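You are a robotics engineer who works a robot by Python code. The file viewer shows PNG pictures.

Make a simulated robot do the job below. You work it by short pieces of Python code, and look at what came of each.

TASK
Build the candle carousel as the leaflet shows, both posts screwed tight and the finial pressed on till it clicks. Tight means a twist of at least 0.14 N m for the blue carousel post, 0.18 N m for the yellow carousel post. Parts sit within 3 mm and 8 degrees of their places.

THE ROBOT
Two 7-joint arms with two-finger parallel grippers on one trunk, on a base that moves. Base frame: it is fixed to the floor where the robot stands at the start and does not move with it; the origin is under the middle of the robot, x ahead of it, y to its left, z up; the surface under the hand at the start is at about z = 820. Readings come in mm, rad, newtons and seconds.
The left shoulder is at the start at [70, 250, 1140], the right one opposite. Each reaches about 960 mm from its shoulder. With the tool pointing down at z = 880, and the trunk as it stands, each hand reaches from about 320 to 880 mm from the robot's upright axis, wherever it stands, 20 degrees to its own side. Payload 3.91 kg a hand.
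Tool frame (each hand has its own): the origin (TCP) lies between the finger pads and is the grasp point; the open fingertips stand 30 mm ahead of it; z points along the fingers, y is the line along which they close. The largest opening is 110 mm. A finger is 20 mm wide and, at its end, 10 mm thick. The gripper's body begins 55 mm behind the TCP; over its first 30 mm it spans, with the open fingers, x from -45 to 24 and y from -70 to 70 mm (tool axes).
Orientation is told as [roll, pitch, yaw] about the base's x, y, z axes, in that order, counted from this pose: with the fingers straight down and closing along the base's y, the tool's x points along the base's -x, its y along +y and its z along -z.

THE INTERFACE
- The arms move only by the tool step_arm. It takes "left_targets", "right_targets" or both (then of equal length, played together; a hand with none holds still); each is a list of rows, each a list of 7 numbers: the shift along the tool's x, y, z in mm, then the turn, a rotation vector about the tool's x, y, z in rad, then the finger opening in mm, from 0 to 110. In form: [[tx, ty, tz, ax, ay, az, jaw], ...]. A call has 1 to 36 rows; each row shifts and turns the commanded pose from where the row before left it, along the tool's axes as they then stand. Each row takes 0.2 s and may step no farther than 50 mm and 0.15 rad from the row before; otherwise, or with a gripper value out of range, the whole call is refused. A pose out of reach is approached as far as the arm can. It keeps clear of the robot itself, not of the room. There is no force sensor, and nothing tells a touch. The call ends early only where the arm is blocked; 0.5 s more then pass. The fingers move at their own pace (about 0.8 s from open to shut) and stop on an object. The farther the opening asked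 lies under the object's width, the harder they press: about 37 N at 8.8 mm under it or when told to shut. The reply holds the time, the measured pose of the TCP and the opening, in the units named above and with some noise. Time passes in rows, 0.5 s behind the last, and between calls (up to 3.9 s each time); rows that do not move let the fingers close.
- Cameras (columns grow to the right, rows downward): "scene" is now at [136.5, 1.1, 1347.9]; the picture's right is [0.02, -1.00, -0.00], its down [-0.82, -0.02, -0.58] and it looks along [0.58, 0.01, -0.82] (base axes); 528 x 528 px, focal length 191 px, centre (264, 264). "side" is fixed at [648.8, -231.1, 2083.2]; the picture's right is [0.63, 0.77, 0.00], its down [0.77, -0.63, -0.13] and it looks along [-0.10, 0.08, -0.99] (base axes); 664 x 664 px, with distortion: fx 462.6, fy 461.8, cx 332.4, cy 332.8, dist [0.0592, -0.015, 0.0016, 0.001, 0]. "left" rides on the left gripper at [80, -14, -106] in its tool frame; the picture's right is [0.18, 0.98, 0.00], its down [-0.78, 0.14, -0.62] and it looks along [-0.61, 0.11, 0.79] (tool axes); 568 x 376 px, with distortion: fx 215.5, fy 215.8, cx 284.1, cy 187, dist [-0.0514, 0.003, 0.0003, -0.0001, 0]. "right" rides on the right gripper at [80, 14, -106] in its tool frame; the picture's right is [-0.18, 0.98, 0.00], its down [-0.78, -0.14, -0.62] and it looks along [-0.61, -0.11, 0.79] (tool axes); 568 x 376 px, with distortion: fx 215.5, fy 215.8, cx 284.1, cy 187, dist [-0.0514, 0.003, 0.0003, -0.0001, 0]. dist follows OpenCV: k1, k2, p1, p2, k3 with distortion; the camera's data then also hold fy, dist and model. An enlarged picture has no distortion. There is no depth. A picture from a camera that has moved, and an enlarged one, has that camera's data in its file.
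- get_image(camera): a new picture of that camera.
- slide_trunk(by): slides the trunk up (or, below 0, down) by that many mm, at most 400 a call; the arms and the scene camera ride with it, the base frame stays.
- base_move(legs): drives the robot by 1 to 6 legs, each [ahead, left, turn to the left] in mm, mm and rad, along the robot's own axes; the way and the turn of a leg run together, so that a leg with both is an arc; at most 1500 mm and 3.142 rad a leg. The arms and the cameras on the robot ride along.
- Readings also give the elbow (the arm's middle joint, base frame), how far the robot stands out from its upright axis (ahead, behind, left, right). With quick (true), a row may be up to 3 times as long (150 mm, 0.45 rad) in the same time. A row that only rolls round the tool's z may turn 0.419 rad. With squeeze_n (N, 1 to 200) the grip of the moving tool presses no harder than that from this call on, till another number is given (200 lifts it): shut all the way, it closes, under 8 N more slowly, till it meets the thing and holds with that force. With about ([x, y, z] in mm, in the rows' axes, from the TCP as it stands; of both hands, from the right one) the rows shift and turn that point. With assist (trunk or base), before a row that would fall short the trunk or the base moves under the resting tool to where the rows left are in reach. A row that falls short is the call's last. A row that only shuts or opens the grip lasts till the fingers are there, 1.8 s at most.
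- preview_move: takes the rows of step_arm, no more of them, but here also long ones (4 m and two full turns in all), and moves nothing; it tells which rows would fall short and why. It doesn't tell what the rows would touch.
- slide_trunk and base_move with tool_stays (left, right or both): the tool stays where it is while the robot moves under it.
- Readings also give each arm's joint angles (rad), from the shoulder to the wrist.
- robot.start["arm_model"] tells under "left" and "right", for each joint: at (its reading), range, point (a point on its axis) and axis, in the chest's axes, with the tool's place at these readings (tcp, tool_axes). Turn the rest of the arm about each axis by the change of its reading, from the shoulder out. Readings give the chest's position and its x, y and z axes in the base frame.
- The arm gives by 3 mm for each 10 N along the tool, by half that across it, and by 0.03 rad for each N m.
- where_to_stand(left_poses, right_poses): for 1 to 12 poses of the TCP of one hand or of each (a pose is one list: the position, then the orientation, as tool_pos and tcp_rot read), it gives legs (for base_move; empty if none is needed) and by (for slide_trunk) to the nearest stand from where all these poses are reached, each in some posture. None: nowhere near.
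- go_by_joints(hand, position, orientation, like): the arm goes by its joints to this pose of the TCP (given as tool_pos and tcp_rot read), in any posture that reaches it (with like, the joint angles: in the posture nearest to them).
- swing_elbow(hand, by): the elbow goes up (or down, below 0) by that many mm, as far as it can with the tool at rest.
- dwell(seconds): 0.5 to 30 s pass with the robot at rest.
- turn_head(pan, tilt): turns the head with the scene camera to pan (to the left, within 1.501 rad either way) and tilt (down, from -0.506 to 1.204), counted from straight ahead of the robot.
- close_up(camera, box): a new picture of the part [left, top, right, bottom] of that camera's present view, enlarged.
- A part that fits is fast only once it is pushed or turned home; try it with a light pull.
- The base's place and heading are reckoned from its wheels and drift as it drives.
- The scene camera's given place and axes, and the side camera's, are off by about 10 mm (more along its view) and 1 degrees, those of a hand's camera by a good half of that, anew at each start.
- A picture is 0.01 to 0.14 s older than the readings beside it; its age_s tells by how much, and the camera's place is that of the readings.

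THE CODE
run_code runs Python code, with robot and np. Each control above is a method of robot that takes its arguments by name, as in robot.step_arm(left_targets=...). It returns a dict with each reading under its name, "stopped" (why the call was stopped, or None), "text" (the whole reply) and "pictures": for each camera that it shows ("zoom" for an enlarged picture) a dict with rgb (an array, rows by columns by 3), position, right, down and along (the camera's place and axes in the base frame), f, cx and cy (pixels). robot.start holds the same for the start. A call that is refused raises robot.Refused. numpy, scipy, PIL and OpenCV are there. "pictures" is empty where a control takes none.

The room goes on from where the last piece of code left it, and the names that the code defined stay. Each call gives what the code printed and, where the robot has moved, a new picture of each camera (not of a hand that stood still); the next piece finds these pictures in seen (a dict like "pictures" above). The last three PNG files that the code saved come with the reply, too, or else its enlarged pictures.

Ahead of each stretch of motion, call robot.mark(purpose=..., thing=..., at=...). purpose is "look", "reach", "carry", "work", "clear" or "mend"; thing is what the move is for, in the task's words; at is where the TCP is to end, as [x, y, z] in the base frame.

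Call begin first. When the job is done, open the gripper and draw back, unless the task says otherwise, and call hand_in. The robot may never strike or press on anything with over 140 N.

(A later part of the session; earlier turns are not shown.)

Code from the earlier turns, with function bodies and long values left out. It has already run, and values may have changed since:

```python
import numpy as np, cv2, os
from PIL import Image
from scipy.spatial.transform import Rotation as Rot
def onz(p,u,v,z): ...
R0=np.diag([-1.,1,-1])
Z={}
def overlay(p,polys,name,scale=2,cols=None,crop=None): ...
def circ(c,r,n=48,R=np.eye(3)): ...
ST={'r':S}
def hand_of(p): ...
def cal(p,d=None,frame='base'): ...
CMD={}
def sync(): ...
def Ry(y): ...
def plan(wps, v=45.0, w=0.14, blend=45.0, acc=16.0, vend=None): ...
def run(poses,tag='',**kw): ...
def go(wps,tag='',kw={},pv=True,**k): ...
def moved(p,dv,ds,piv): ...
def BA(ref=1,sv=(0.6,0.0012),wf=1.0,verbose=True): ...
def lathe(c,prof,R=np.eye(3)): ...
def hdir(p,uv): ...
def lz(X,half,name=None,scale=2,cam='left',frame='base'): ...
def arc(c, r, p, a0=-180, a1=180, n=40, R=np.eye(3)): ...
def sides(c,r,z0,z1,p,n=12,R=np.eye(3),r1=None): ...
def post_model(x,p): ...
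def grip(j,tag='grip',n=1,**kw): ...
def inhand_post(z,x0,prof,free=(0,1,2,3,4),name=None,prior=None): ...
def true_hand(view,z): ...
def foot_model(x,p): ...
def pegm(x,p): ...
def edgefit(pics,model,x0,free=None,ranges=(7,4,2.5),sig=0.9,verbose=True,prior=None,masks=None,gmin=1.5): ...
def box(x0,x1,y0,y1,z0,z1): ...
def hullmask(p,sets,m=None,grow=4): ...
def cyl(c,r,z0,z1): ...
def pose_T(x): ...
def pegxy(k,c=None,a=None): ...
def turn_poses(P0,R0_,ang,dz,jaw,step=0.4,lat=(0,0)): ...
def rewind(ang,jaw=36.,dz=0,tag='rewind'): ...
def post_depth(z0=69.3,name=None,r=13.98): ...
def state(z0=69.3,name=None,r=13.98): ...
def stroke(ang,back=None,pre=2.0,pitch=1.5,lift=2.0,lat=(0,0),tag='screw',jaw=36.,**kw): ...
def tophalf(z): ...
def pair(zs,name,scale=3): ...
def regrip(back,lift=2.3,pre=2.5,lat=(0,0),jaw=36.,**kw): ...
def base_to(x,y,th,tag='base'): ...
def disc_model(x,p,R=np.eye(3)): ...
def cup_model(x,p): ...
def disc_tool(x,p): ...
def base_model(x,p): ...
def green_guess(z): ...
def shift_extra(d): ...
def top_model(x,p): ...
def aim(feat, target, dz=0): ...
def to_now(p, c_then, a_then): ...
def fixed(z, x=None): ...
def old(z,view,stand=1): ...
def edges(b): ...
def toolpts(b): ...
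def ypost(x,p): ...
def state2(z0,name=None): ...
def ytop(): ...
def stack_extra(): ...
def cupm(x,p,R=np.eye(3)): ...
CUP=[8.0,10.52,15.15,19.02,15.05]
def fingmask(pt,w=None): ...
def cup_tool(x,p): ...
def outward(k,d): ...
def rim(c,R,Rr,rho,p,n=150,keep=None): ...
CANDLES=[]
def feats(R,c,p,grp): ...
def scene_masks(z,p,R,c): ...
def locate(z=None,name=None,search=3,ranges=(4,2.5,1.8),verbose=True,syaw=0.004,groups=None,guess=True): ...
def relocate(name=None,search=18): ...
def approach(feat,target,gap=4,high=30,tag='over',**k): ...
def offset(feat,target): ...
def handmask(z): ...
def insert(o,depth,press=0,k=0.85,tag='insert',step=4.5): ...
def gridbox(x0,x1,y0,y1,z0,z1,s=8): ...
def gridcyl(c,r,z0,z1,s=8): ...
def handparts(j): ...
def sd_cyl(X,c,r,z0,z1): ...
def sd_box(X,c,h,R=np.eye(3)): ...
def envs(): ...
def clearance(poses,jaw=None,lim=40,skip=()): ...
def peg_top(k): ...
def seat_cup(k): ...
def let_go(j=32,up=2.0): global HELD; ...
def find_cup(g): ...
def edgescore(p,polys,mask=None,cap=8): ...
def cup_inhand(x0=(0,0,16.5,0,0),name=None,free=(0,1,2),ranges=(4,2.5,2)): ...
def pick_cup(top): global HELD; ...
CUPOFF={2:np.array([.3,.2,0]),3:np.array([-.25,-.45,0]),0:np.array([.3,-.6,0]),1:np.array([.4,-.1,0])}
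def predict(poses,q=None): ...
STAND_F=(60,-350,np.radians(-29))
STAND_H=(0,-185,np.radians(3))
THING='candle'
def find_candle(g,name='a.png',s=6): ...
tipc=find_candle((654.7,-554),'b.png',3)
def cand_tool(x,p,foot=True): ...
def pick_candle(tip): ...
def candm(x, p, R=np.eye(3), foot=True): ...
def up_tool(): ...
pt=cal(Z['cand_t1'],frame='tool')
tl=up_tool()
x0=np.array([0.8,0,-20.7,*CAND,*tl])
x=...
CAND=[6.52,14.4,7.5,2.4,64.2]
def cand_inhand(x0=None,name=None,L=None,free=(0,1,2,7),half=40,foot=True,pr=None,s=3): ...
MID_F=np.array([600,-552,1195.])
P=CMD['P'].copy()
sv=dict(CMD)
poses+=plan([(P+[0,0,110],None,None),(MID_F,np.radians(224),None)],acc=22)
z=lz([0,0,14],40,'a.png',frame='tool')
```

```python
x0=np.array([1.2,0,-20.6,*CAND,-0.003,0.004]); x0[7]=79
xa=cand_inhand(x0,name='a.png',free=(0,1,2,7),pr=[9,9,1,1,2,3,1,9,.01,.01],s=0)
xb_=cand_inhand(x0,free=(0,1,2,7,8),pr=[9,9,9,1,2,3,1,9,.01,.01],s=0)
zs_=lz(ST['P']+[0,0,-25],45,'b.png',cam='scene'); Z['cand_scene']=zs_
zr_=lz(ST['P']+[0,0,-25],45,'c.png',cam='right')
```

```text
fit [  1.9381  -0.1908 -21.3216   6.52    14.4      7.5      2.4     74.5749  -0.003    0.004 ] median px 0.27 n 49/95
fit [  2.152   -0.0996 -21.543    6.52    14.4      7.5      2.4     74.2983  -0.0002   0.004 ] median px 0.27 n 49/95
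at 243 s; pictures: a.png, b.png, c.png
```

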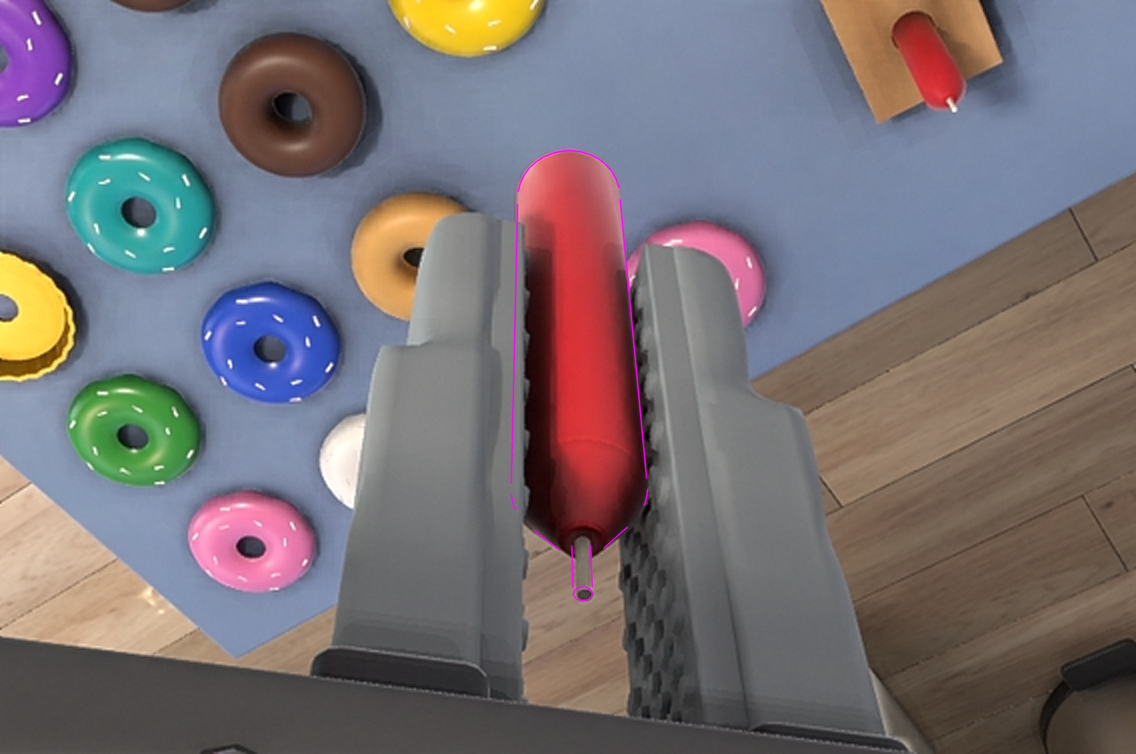

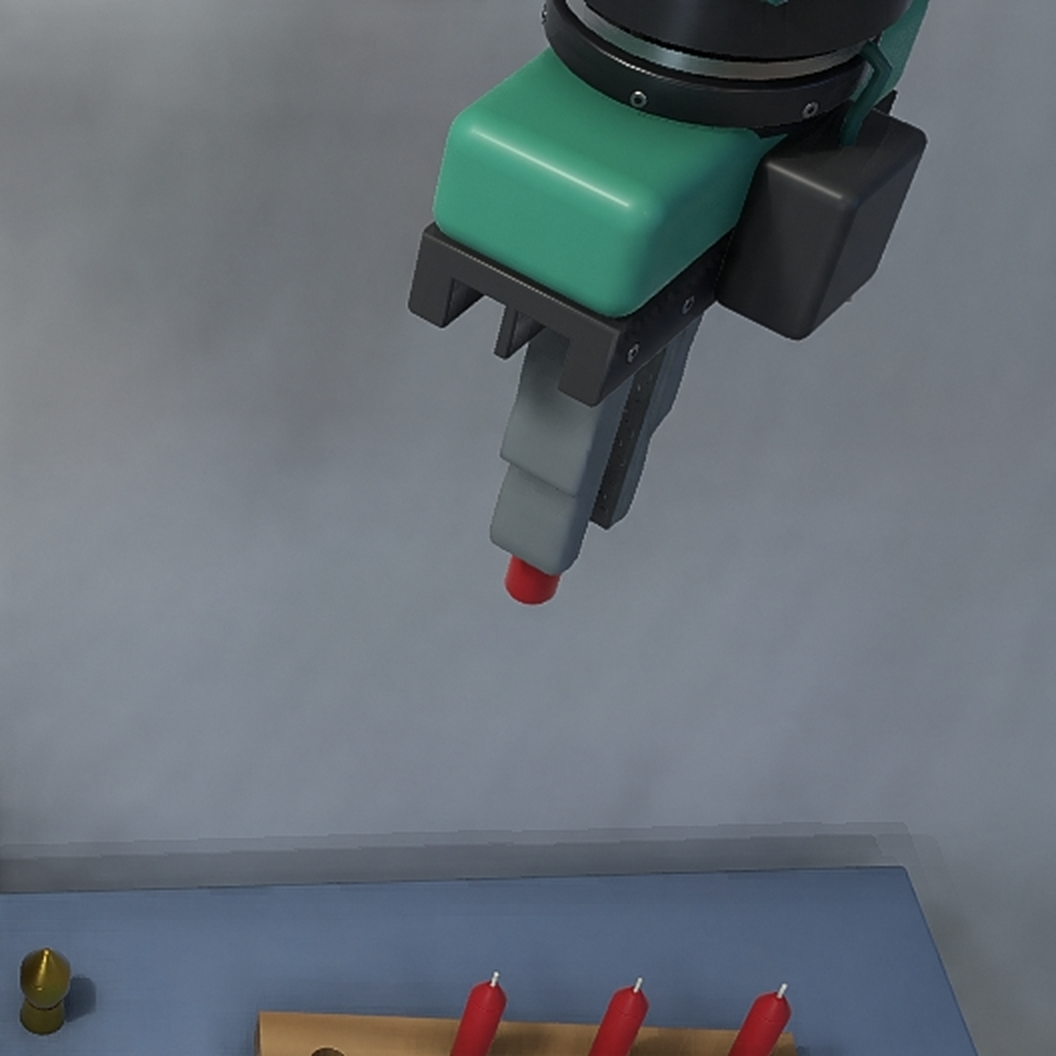

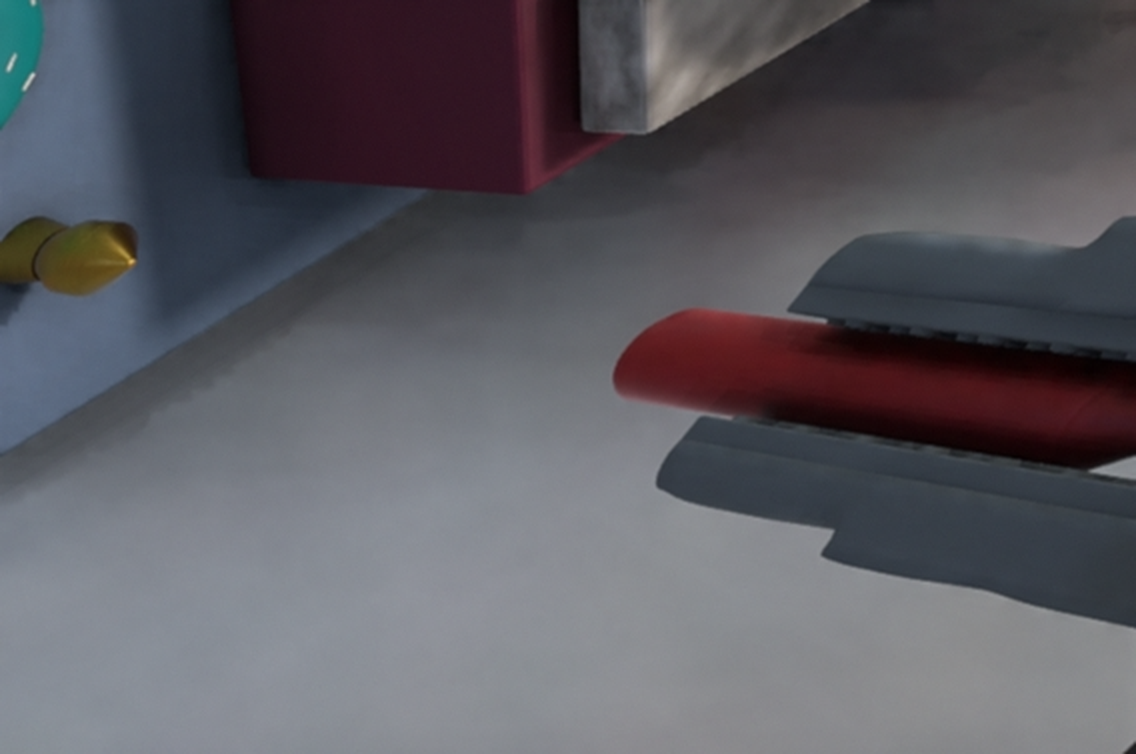

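```python
def cand_feat(x):
    e=(Rot.from_rotvec([x[8],x[9],0]).as_matrix()@R0)[:,2]; b=np.array(x[:3])-e*x[7]; return b
xk=(xa+xb_)/2; KB=cand_feat(xk); print('bottom in tool',KB); HELD=[cyl(KB,6.5,-22,54)]
def cup_top(k): return pegxy(k)+CUPOFF[k]+[0,0,34]
base_to(*STAND_H)
hv=outward(1,12); hv[2]=1000
wps=[((520,200,1195),np.radians(280),None),((385,410,1150),np.radians(305),None),(hv+[-8,-4,60],np.radians(316),None),(hv,np.radians(318),None)]
poses=plan(wps); m=clearance(poses); predict(poses)
if m>20:
    go(wps,'hover cup'); relocate('b.png')
```

```text
bottom in tool [ 2.34 -0.03 53.  ]
[base] t=245.2 pos [ 563.2  -83.5 1198.5] rot [-0.003 -0.004 -1.834] jaw 11.9 elbow [ 413.5  253.  1324.4] q [ 1.46  0.47 -1.35  1.75 -1.63  1.76  2.52] chest z 1357.8 stopped: None
   robot [0.2, -178.5, 0.045]
   cmd carried [ 562.21  -77.63 1195.  ] -1.8316 measured [ 562.67  -81.99 1199.53] [-0.0048 -0.0024 -1.8349]
clearance (19 rows): box-post 37@18; held-leaflet 38@8
predict: end q [ 1.09  1.59 -1.55  1.59 -1.57  1.11  2.36] err 0.0 elbow [  53.04  471.86 1353.13] arm centreline to {'leaflet': 243, 'wallL': 119, 'wallB': 215, 'post': 169, 'sample': 351} q7 range 2.35 2.55
[hover cup] t=249.9 pos [ 385.   503.1 1003.1] rot [-0.012  0.002 -0.735] jaw 11.9 elbow [  49.4  474.3 1354.6] q [ 1.03  1.6  -1.48  1.6  -1.56  1.13  2.36] chest z 1355.6 stopped: None
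   hand [ 383.5   504.59 1003.24] rpy [-0.0094  0.0029 -0.7382] err [-0.47 -1.92  3.24] rot err [-0.005   0.0085 -0.0051]
carousel now [441.49 444.4  838.  ] moved [ 0.72 -2.56  0.  ] angle 43.67
  true hand [ 383.94  506.52 1003.01]  minus cmd [-0.03  0.01  3.01] rot-cmd [-0.0049  0.0056  0.0001] | fit z 838.08 tilt -0.0002 0.0029
at 250 s; pictures: scene, right, left, side, b.png
```

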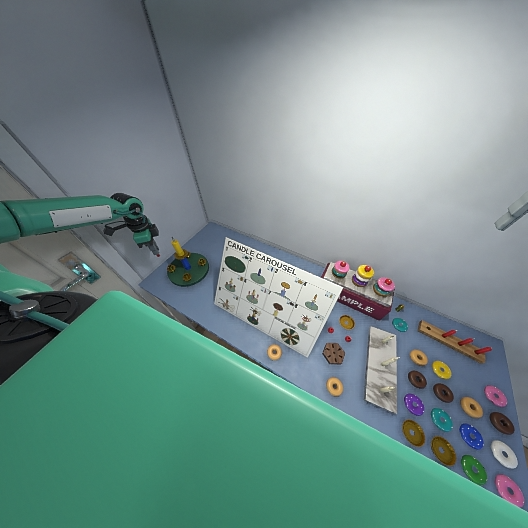

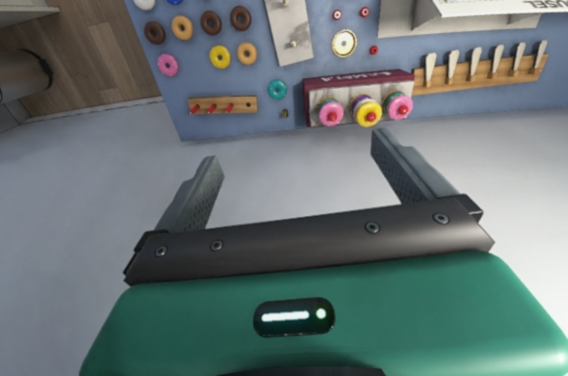

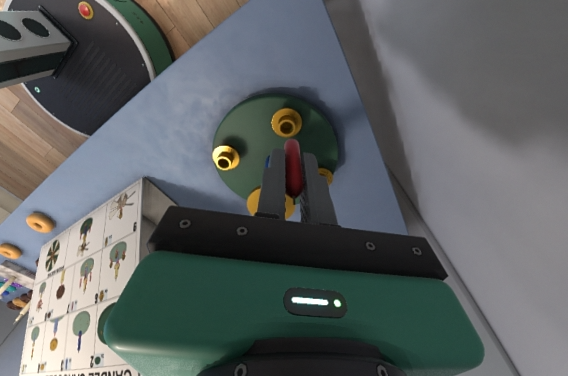

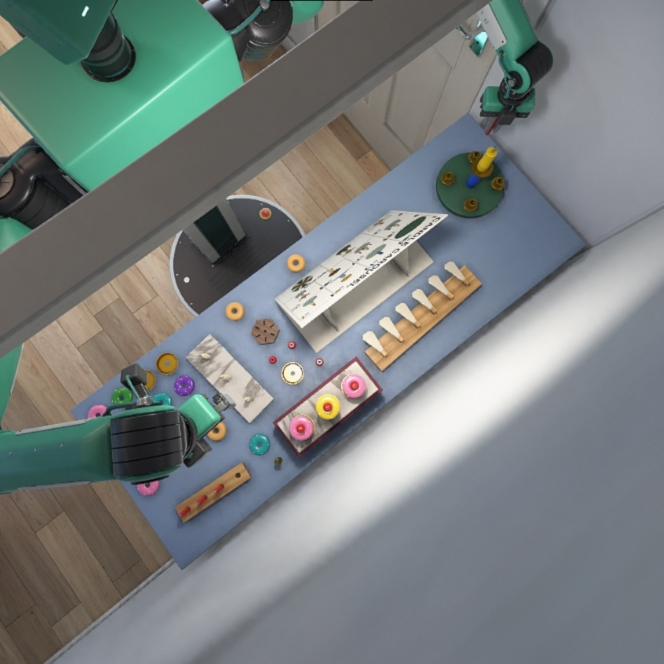

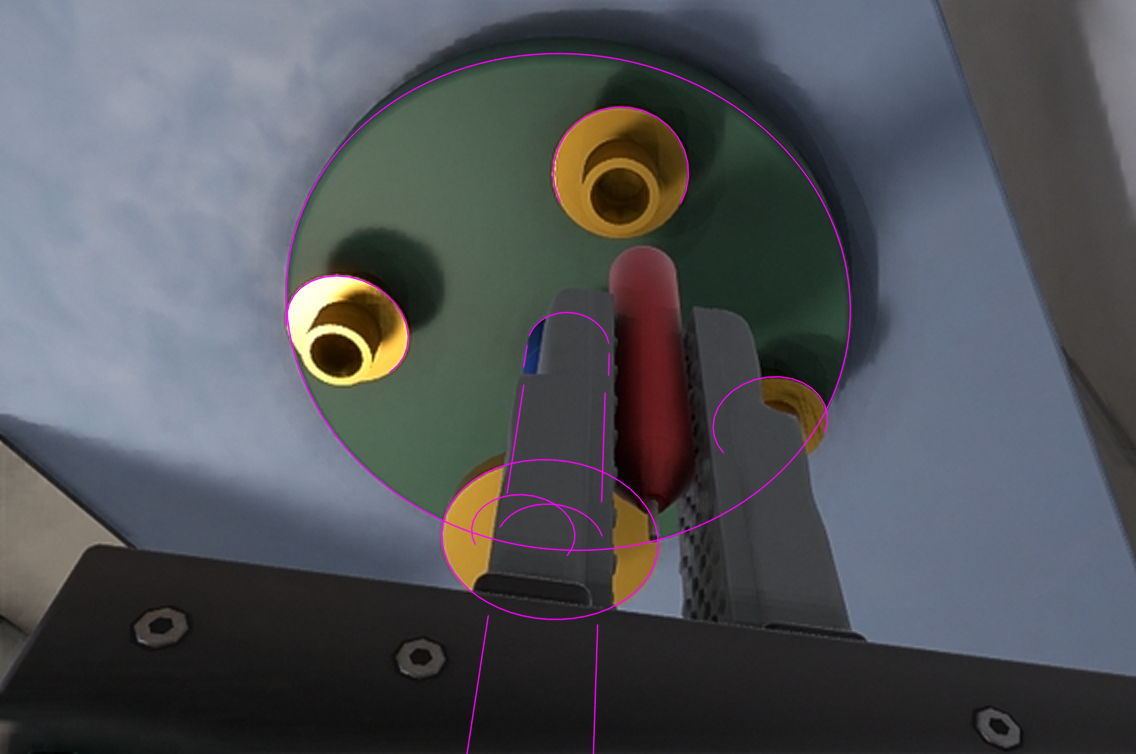

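```python
def cup_rel(k,name='a.png'):
    z=lz(KB+[0,0,-5],28,frame='tool'); pt=cal(z,frame='tool'); g=ST['Rt'].T@(cup_top(k)-ST['Th']); u=ST['Rt'].T@[0,0,1.]
    x0=np.array([*g,u[1],-u[0]]); m=hullmask(pt,[cyl(KB,6.6,-15,KB[2])],fingmask(pt),grow=3)
    x=edgefit([pt],cup_tool,x0,free=(0,1,2),ranges=(8,4,2),masks=[m],gmin=1.0,prior=lambda x:[0.3*(x[2]-x0[2])/0.3])
    pt['near']=1; overlay(pt,cup_tool(x,pt)+cand_tool(xk,pt),name)
    o=ST['Rt']@(KB-x[:3]); print('  foot minus mouth (direct)',o,' cup off its model',ST['Rt']@(x[:3]-g)); return o
approach(KB,cup_top(1),gap=4); locate(name='b.png'); o1=offset(KB,cup_top(1)); o=cup_rel(1)
```

```text
[over] t=251.5 pos [396.5 490.5 928.3] rot [-0.004  0.    -0.734] jaw 11.9 elbow [  86.7  469.7 1327.2] q [ 0.98  1.48 -1.58  1.51 -1.59  0.97  2.4 ] chest z 1359.7 stopped: None
   hand [394.94 492.45 928.61] rpy [-0.0043  0.0004 -0.7362] err [-0.49 -1.4   2.61] rot err [-0.0029  0.0032 -0.0032]
  true hand [395.46 494.07 927.78]  minus cmd [0.03 0.22 1.79] rot-cmd [-0.0034  0.003   0.0011] | fit z 838.80 tilt 0.0005 0.0001
  feature minus target [0.19 0.29 2.78]
fit [ 2.5265 -0.355  55.8656 -0.0045  0.    ] median px 0.01 n 115/148
  foot minus mouth (direct) [0.36 0.13 2.86]  cup off its model [-0.17  0.16 -0.08]
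at 252 s; pictures: scene, left, side, b.png, a.png
```

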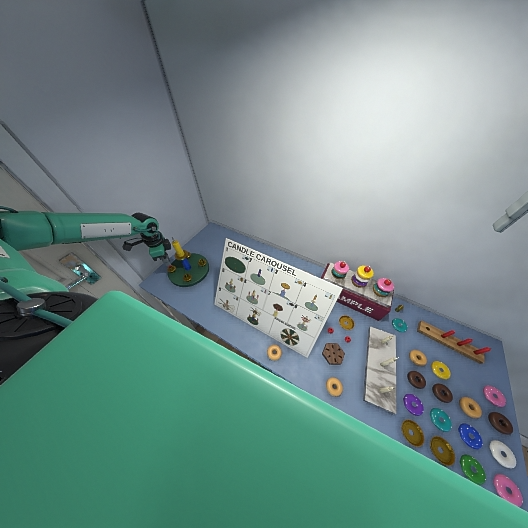

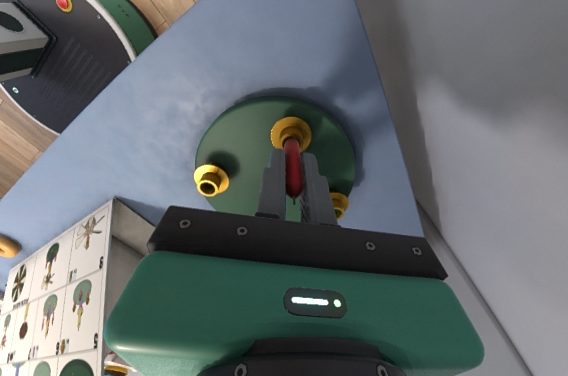

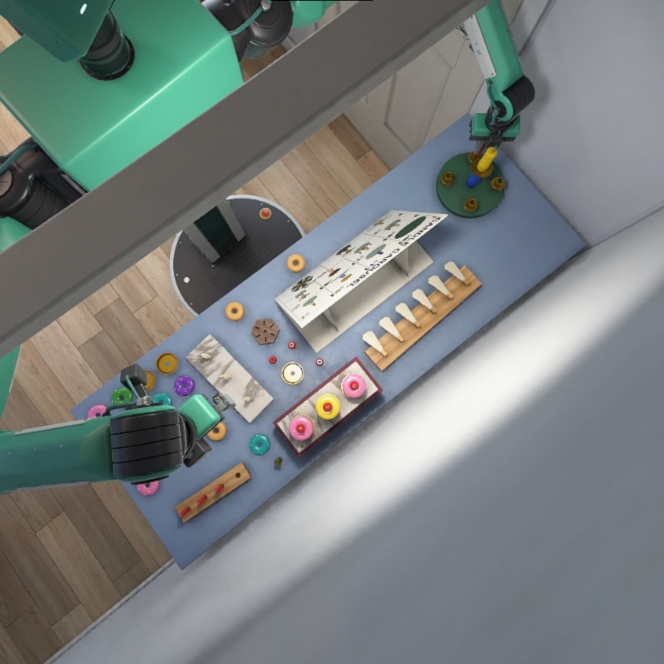

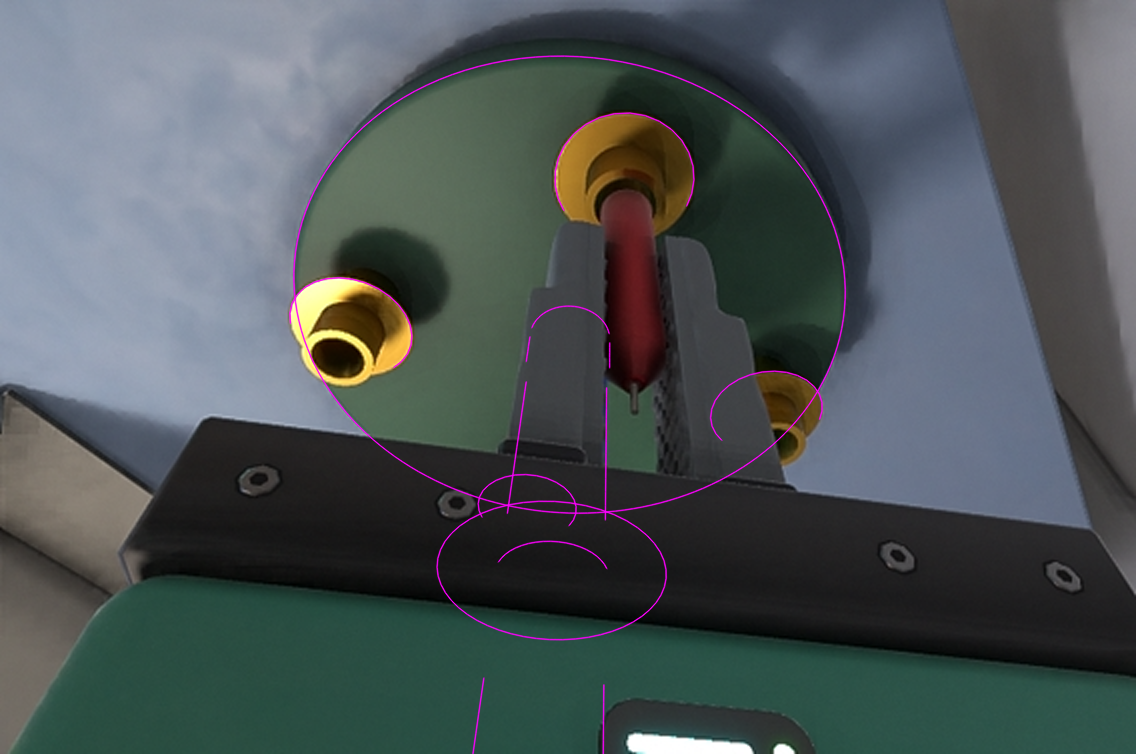

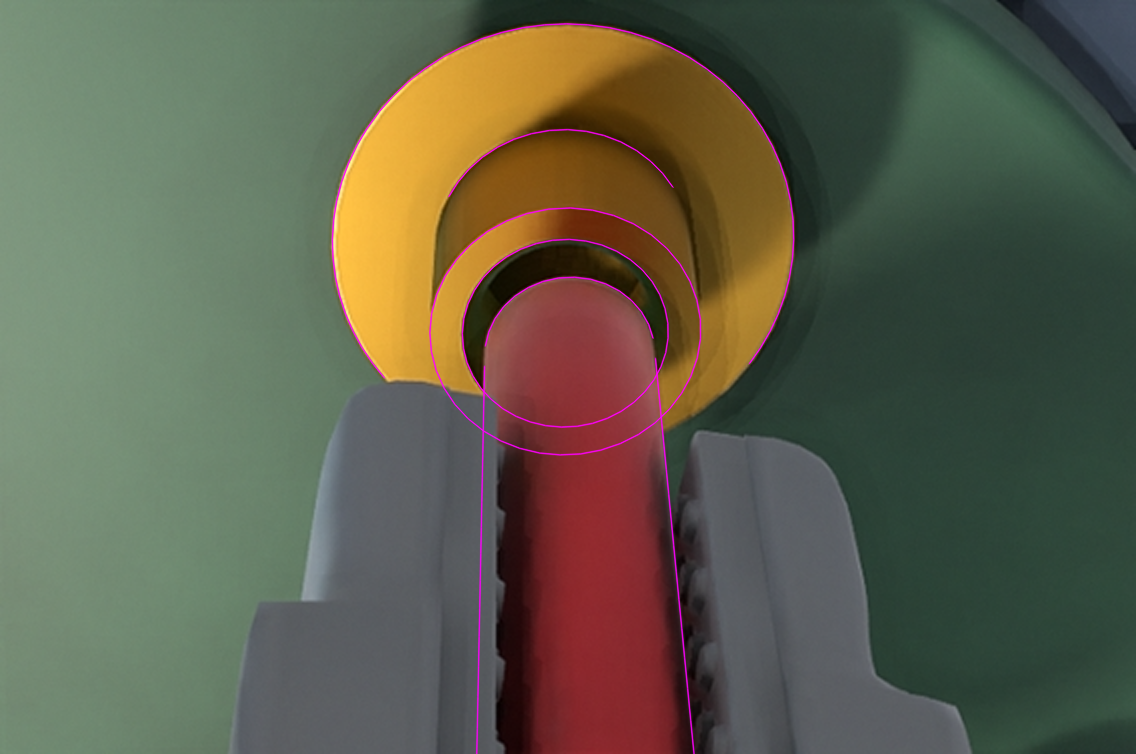

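```python
insert(o,15,press=4); locate(name='b.png')
x=cand_inhand(xk,name='a.png',free=(0,2),foot=False,pr=[.2,9,9,1,2,3,1,9,.01,.01],s=0)
print('foot',ST['Th']+ST['Rt']@cand_feat(x)-cup_top(1),'tip',ST['Th']+ST['Rt']@x[:3]-pegxy(1))
```

```text
[insert] t=253.2 pos [395.  490.4 912.2] rot [ 0.     0.002 -0.731] jaw 11.9 elbow [  95.7  464.1 1322.1] q [ 0.95  1.46 -1.58  1.48 -1.59  0.94  2.4 ] chest z 1359.8 stopped: None
   hand [393.81 489.89 912.68] rpy [ 0.0021  0.0019 -0.7357] err [-1.31 -3.84  8.55] rot err [ 0.0028 -0.     -0.0026]
  true hand [394.97 493.34 911.37]  minus cmd [-0.15 -0.39  7.24] rot-cmd [ 0.0022 -0.0002  0.002 ] | fit z 839.27 tilt 0.0006 0.0001
fit [  2.2528  -0.1452 -21.603    6.52    14.4      7.5      2.4     74.4366  -0.0016   0.004 ] median px 0.42 n 34/79
foot [ -0.29   0.   -13.46] tip [ 0.24 -0.55 94.98]
at 253 s; pictures: scene, left, side, b.png, a.png
```

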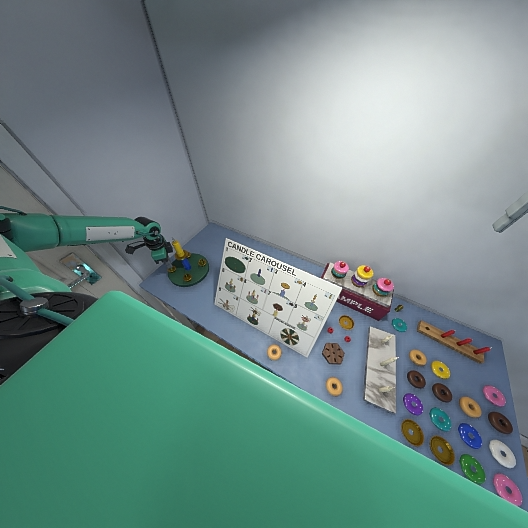

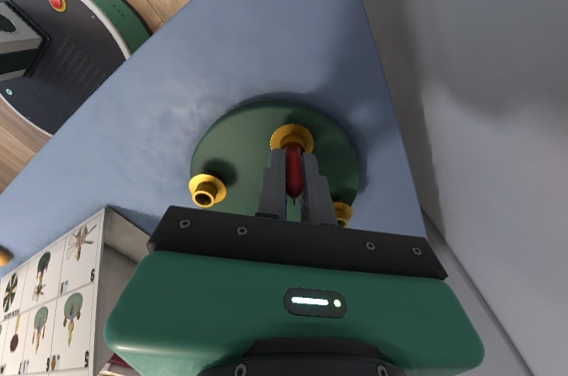

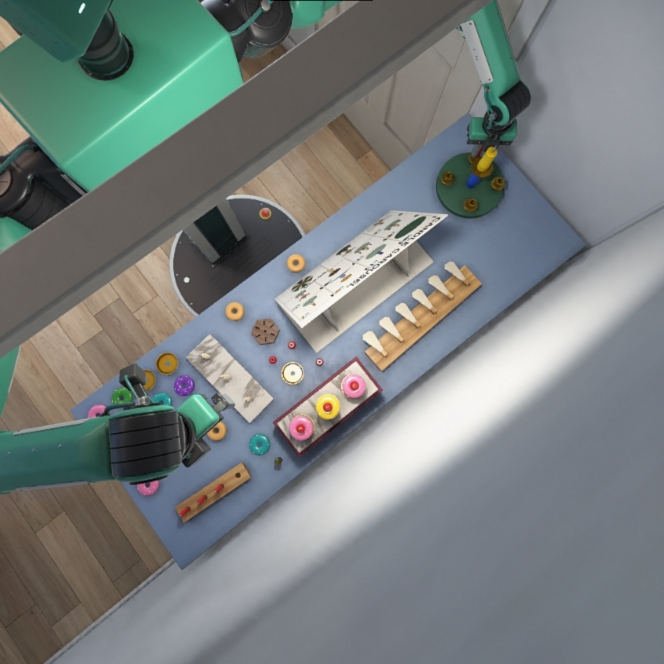

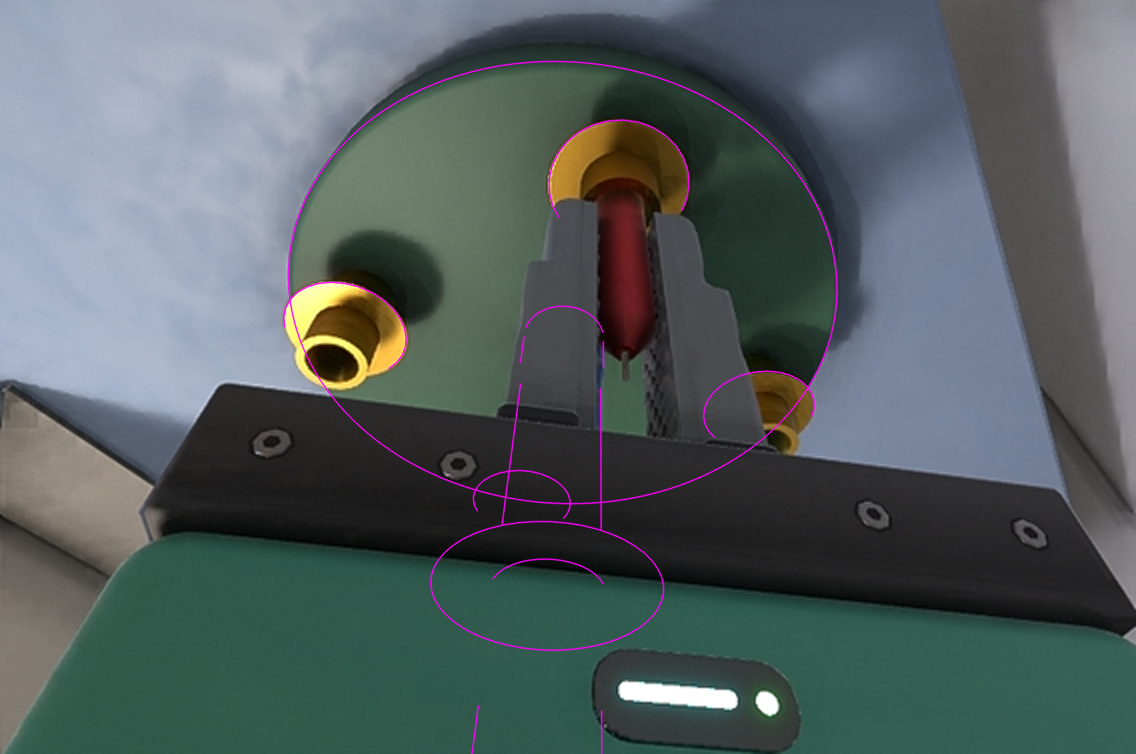

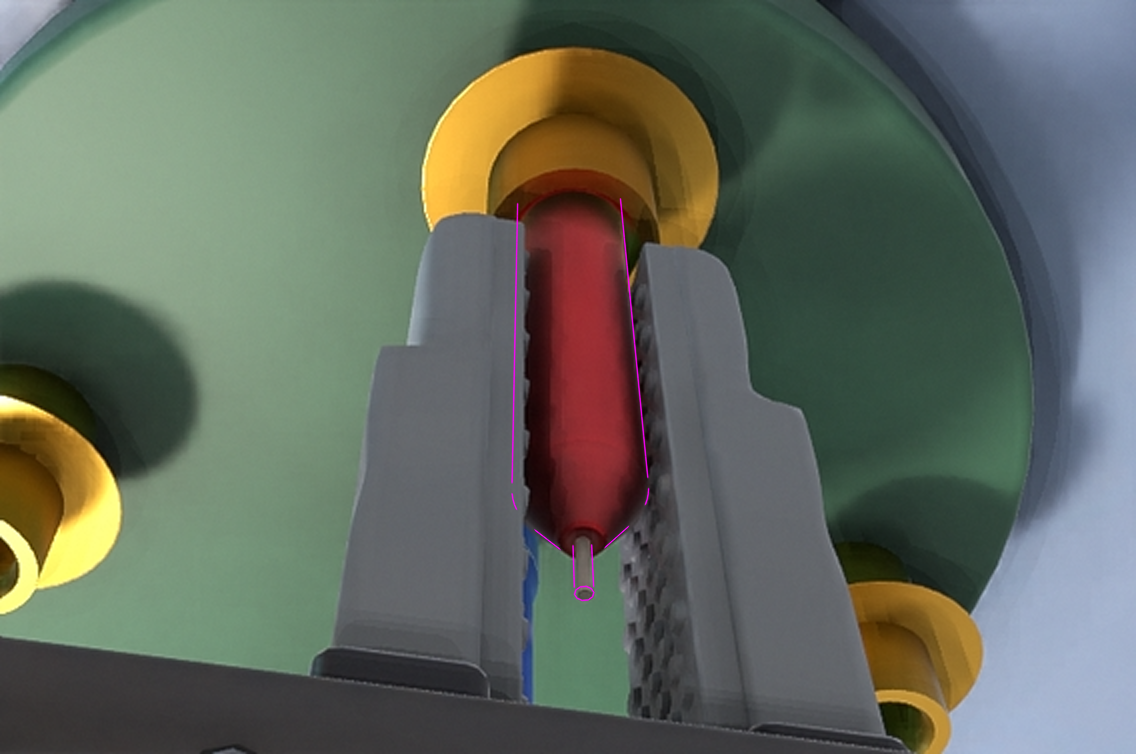

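```python
p=cal(Z['c4']); print(hand_of(Z['c4'])[0])
Image.fromarray(cv2.resize(Z['c4']['rgb'],None,fx=2,fy=2,interpolation=cv2.INTER_CUBIC)).save('a.png')
g=onz(p,284,200,853)
b=max((edgescore(p,cupm([g[0]+a,g[1]+c,853.5,*CUP],p)),a,c) for a in np.arange(-20,20.1,1) for c in np.arange(-20,20.1,1))
x=edgefit([p],cupm,[g[0]+b[1],g[1]+b[2],853.5,*CUP],free=(0,1,2),ranges=(6,3,2))
fl=lambda y,p:[arc(np.array(x[:3])-[0,0,y[0]],y[1],p,112,248,40)]
for d0 in (13,15):
    y=edgefit([p],fl,[d0,7],ranges=(5,3,2),gmin=0.7)
overlay(p,fl(y,p)+cupm(x,p)[:2],'a.png',scale=4,crop=(800,450,1500,1100))
```

```text
[ 572.54 -602.32  948.38]
fit [ 573.9786 -602.3268  853.1234    8.       10.52     15.15     19.02     15.05  ] median px 0.00 n 148/148
fit [15.1494  6.9794] median px 0.21 n 40/40
fit [15.1773  6.9894] median px 0.20 n 40/40
at 253 s; pictures: a.png
```

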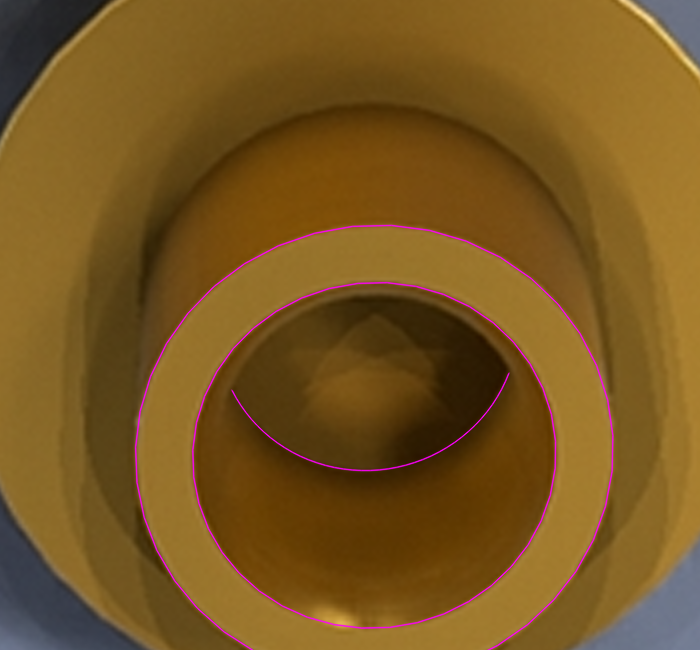

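```python
robot.mark(purpose='work',thing='candle',at=[float(v) for v in ST['Th']])
run([(CMD['P']+[0,0,-3.5],CMD['R'],0)],'press'); locate()
x=cand_inhand(xk,free=(0,2),foot=False,pr=[.2,9,9,1,2,3,1,9,.01,.01],s=0)
print('tip',ST['Th']+ST['Rt']@x[:3]-pegxy(1))
```

```text
[press] t=253.8 pos [395.  490.4 912.2] rot [ 0.     0.    -0.731] jaw 11.9 elbow [  99.3  469.5 1321.3] q [ 0.95  1.46 -1.58  1.48 -1.59  0.93  2.4 ] chest z 1361.8 stopped: None
   hand [393.78 489.84 912.6 ] rpy [ 0.0025  0.0016 -0.7351] err [-1.35 -3.89 11.97] rot err [ 0.0029 -0.0004 -0.0021]
  true hand [394.98 493.29 911.25]  minus cmd [-0.14 -0.44 10.61] rot-cmd [ 0.0023 -0.0006  0.0027] | fit z 839.32 tilt 0.0006 0.0001
fit [  2.2701  -0.1452 -21.609    6.52    14.4      7.5      2.4     74.4366  -0.0016   0.004 ] median px 0.28 n 34/79
tip [ 0.23 -0.59 94.86]
at 254 s; pictures: scene, side, 553_zoom.png, 554_zoom.png
```

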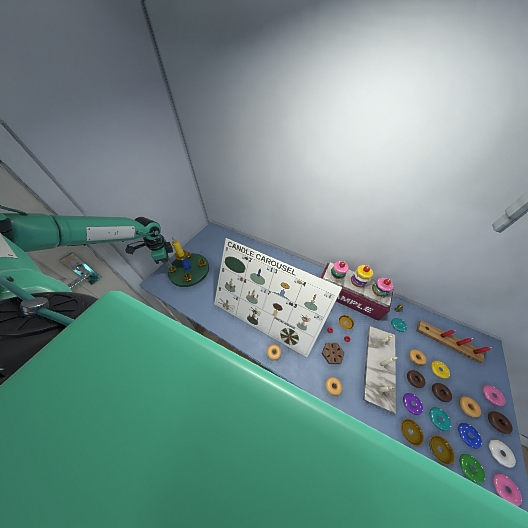

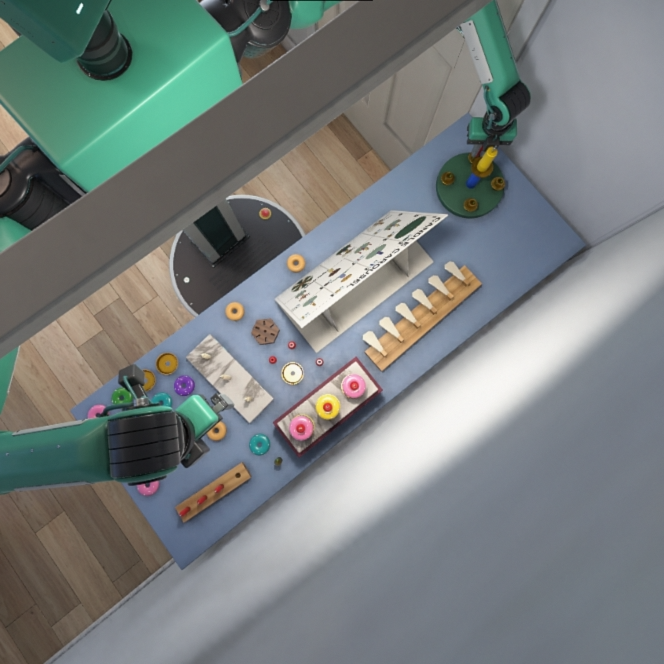

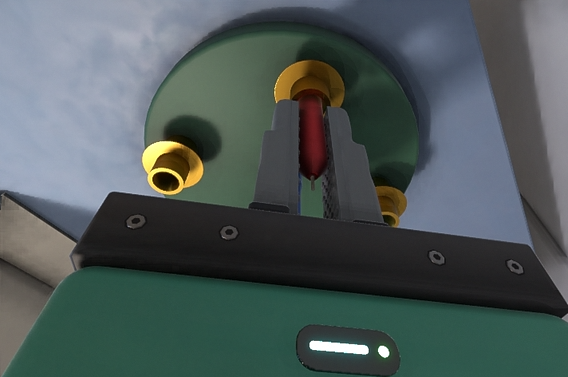

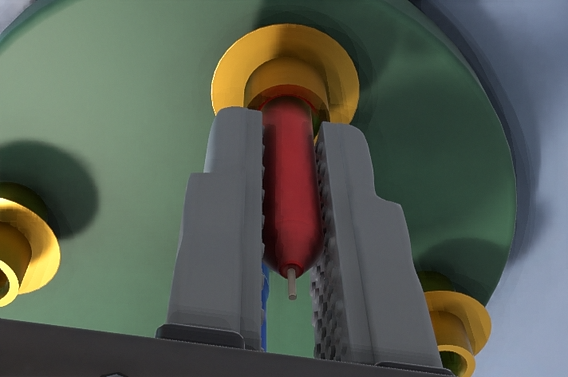

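```python
CANDTOP=934
def let_go(j=32,up=2.0):
    global HELD
    robot.mark(purpose='clear',thing=THING,at=[float(v) for v in CMD['P']+[0,0,70]])
    run([(CMD['P']+[0,0,up],CMD['R'],CMD['jaw']),(CMD['P']+[0,0,up],CMD['R'],j)],'open'); HELD=[]
def cand_check(k):
    locate(verbose=False); x0=np.array([*(ST['Rt'].T@(pegxy(k)+CUPOFF[k]+[0,0,95]-ST['Th'])),*CAND,*up_tool()]); x0[7]=58
    x=cand_inhand(x0,name='a.png',free=(0,1,2,8),foot=False,pr=[9,9,.5,1,2,3,1,9,.05,.01],s=1.6)
    print('standing candle: tip',ST['Th']+ST['Rt']@x[:3]-pegxy(k),'side tilt %.3f'%(x[8]-x0[8]))
let_go(26,8); CANDLES.append(1); cand_check(1)
wps=[(np.r_[outward(1,4)[:2],1005],None,None),((400,420,1150),np.radians(280),None),((520,200,1195),np.radians(220),None),((565,-86,1195),np.radians(150),26)]
poses=plan(wps); m=clearance(poses); predict(poses)
```

```text
[open] t=254.7 pos [395.6 491.2 912.9] rot [-0.007  0.005 -0.732] jaw 26.1 elbow [  93.5  467.8 1323.2] q [ 0.95  1.46 -1.58  1.49 -1.59  0.95  2.4 ] chest z 1359.6 stopped: None
   hand [394.2  490.04 912.88] rpy [-0.0073  0.004  -0.7351] err [-0.92 -3.69  4.25] rot err [-0.0027  0.0078 -0.0021]
fit [  2.1378   0.3219 -21.9601   6.52    14.4      7.5      2.4     58.      -0.0097  -0.004 ] median px 0.27 n 78/79
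standing candle: tip [ 0.07 -0.29 95.43] side tilt -0.002
clearance (26 rows): fing-candle1 6@1; box-post 9@0; fing-cup1 12@0; wrist-post 23@0; fing-post 25@5; body-post 30@0; body-candle1 35@0; box-candle1 39@0
predict: end q [ 1.44  0.46 -1.33  1.73 -1.66  1.76  0.68] err 0.0 elbow [ 416.61  246.43 1315.49] arm centreline to {'leaflet': 236, 'wallL': 129, 'wallB': 210, 'post': 98, 'sample': 348} q7 range 0.68 2.4
at 255 s; pictures: scene, left, side, a.png
```

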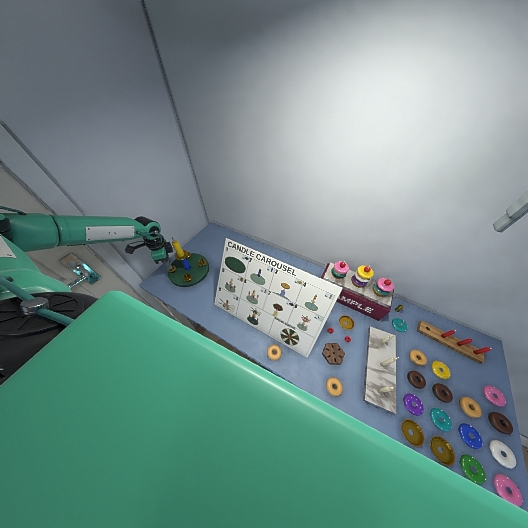

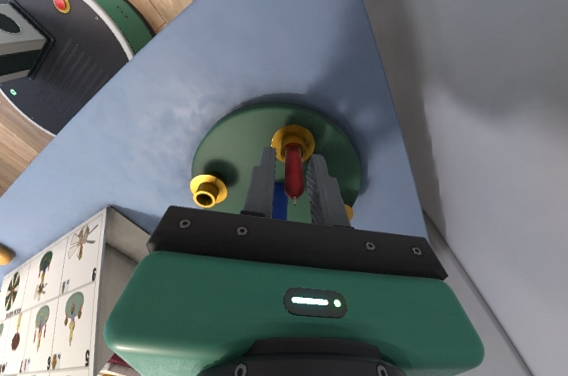

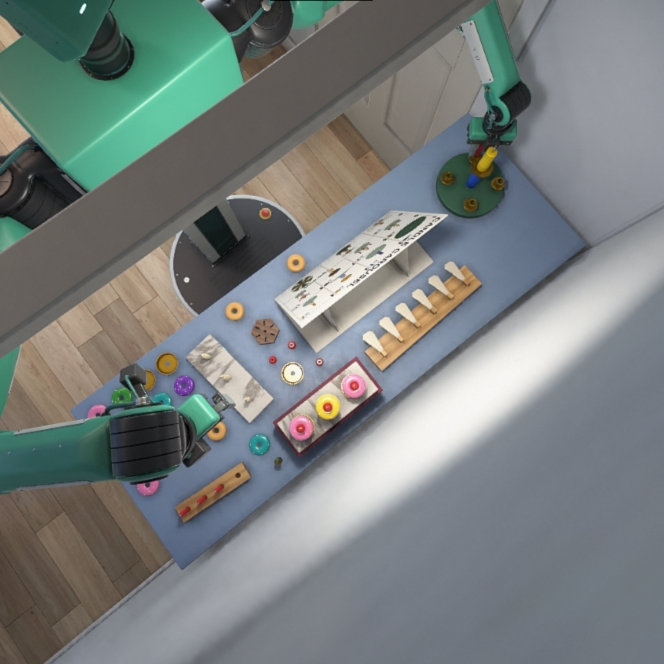

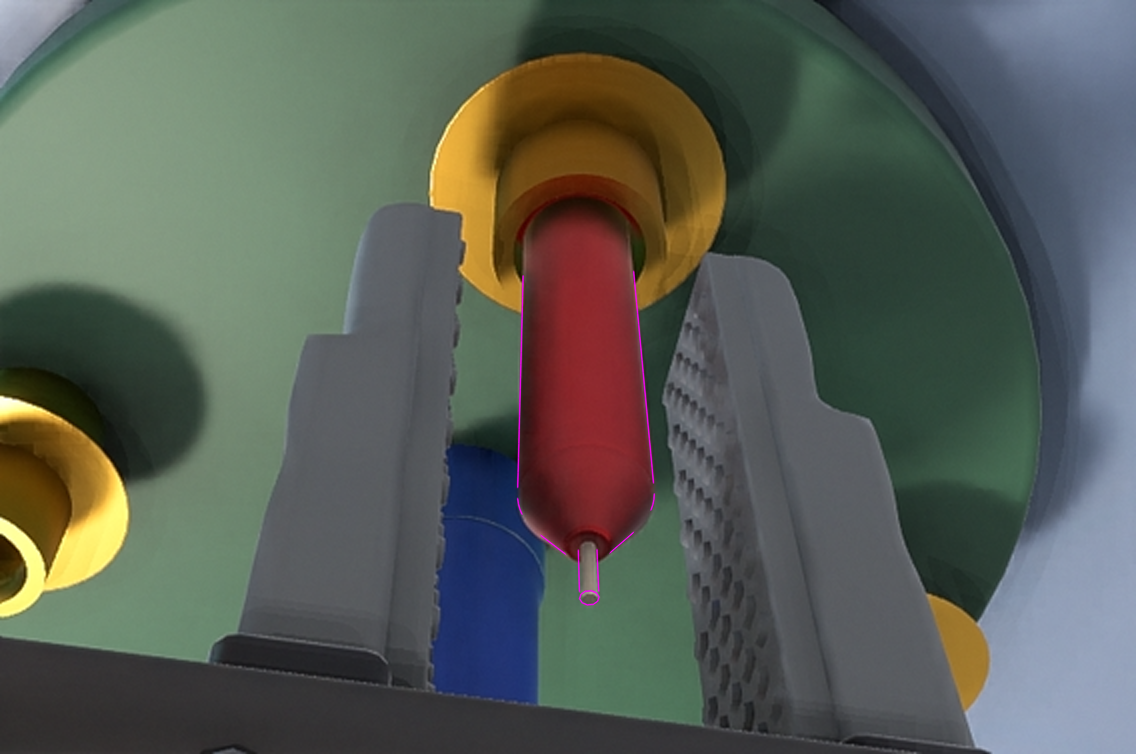

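```python
def to_candle(wps,g,yaw):
    robot.mark(purpose='reach',thing='candle',at=[float(g[0]),float(g[1]),880.])
    go(wps,'lift'); base_to(*STAND_F)
    w=[((g[0]+2,g[1]+1,955),np.radians(yaw),26)]
    poses=plan(w); m=clearance(poses,skip=('post',)); predict(poses+[(np.array([g[0],g[1],876.]),Ry(np.radians(yaw)),26)])
    assert m>15
    go(w,'hover candle'); return find_candle(g,'a.png',10)
tipc=to_candle(wps,(650,-603.5),118)
```

```text
[lift] t=261.0 pos [ 568.3  -86.1 1198.7] rot [0.002 0.    2.624] jaw 26.1 elbow [ 413.9  248.7 1323.5] q [ 1.48  0.47 -1.36  1.74 -1.62  1.75  0.7 ] chest z 1354.3 stopped: None
   hand [ 566.24  -85.28 1199.28] rpy [ 0.0017 -0.0008  2.6224] err [1.24 0.72 4.28] rot err [-0.0011  0.0015  0.0044]
[base] t=263.6 pos [ 593.9 -566.6 1200.7] rot [0.002 0.    2.077] jaw 26.1 elbow [ 642.6 -203.9 1328.6] q [ 1.48  0.47 -1.36  1.74 -1.62  1.75  0.7 ] chest z 1354.5 stopped: None
   robot [61.3, -354.1, -0.505]
   cmd carried [ 591.55 -569.26 1195.  ] 2.0700 measured [ 593.33 -565.52 1200.38] [-0.0001  0.0002  2.0748]
clearance (8 rows): cam-wallB 35@7
predict: end q [ 1.1   0.29 -1.58  1.18 -1.94  1.28  0.38] err 0.0 elbow [ 591.89 -255.47 1179.32] arm centreline to {'leaflet': 124, 'wallL': 794, 'wallB': 123, 'post': 688, 'sample': 84} q7 range 0.38 0.67
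[hover candle] t=266.3 pos [ 653.2 -605.9  959.4] rot [ 0.001 -0.004  2.059] jaw 26.1 elbow [ 613.8 -238.6 1219.4] q [ 1.2   0.35 -1.53  1.34 -1.89  1.41  0.44] chest z 1354.5 stopped: None
   hand [ 650.97 -605.77  960.1 ] rpy [ 0.0025 -0.0033  2.0598] err [-1.03 -3.27  5.1 ] rot err [0.0017 0.0037 0.0003]
fit [ 648.389  -607.7726  898.6358    6.52     14.4       7.5       2.4      65.3993] median px 0.26 n 93/93
at 266 s; pictures: scene, right, left, side, a.png
```

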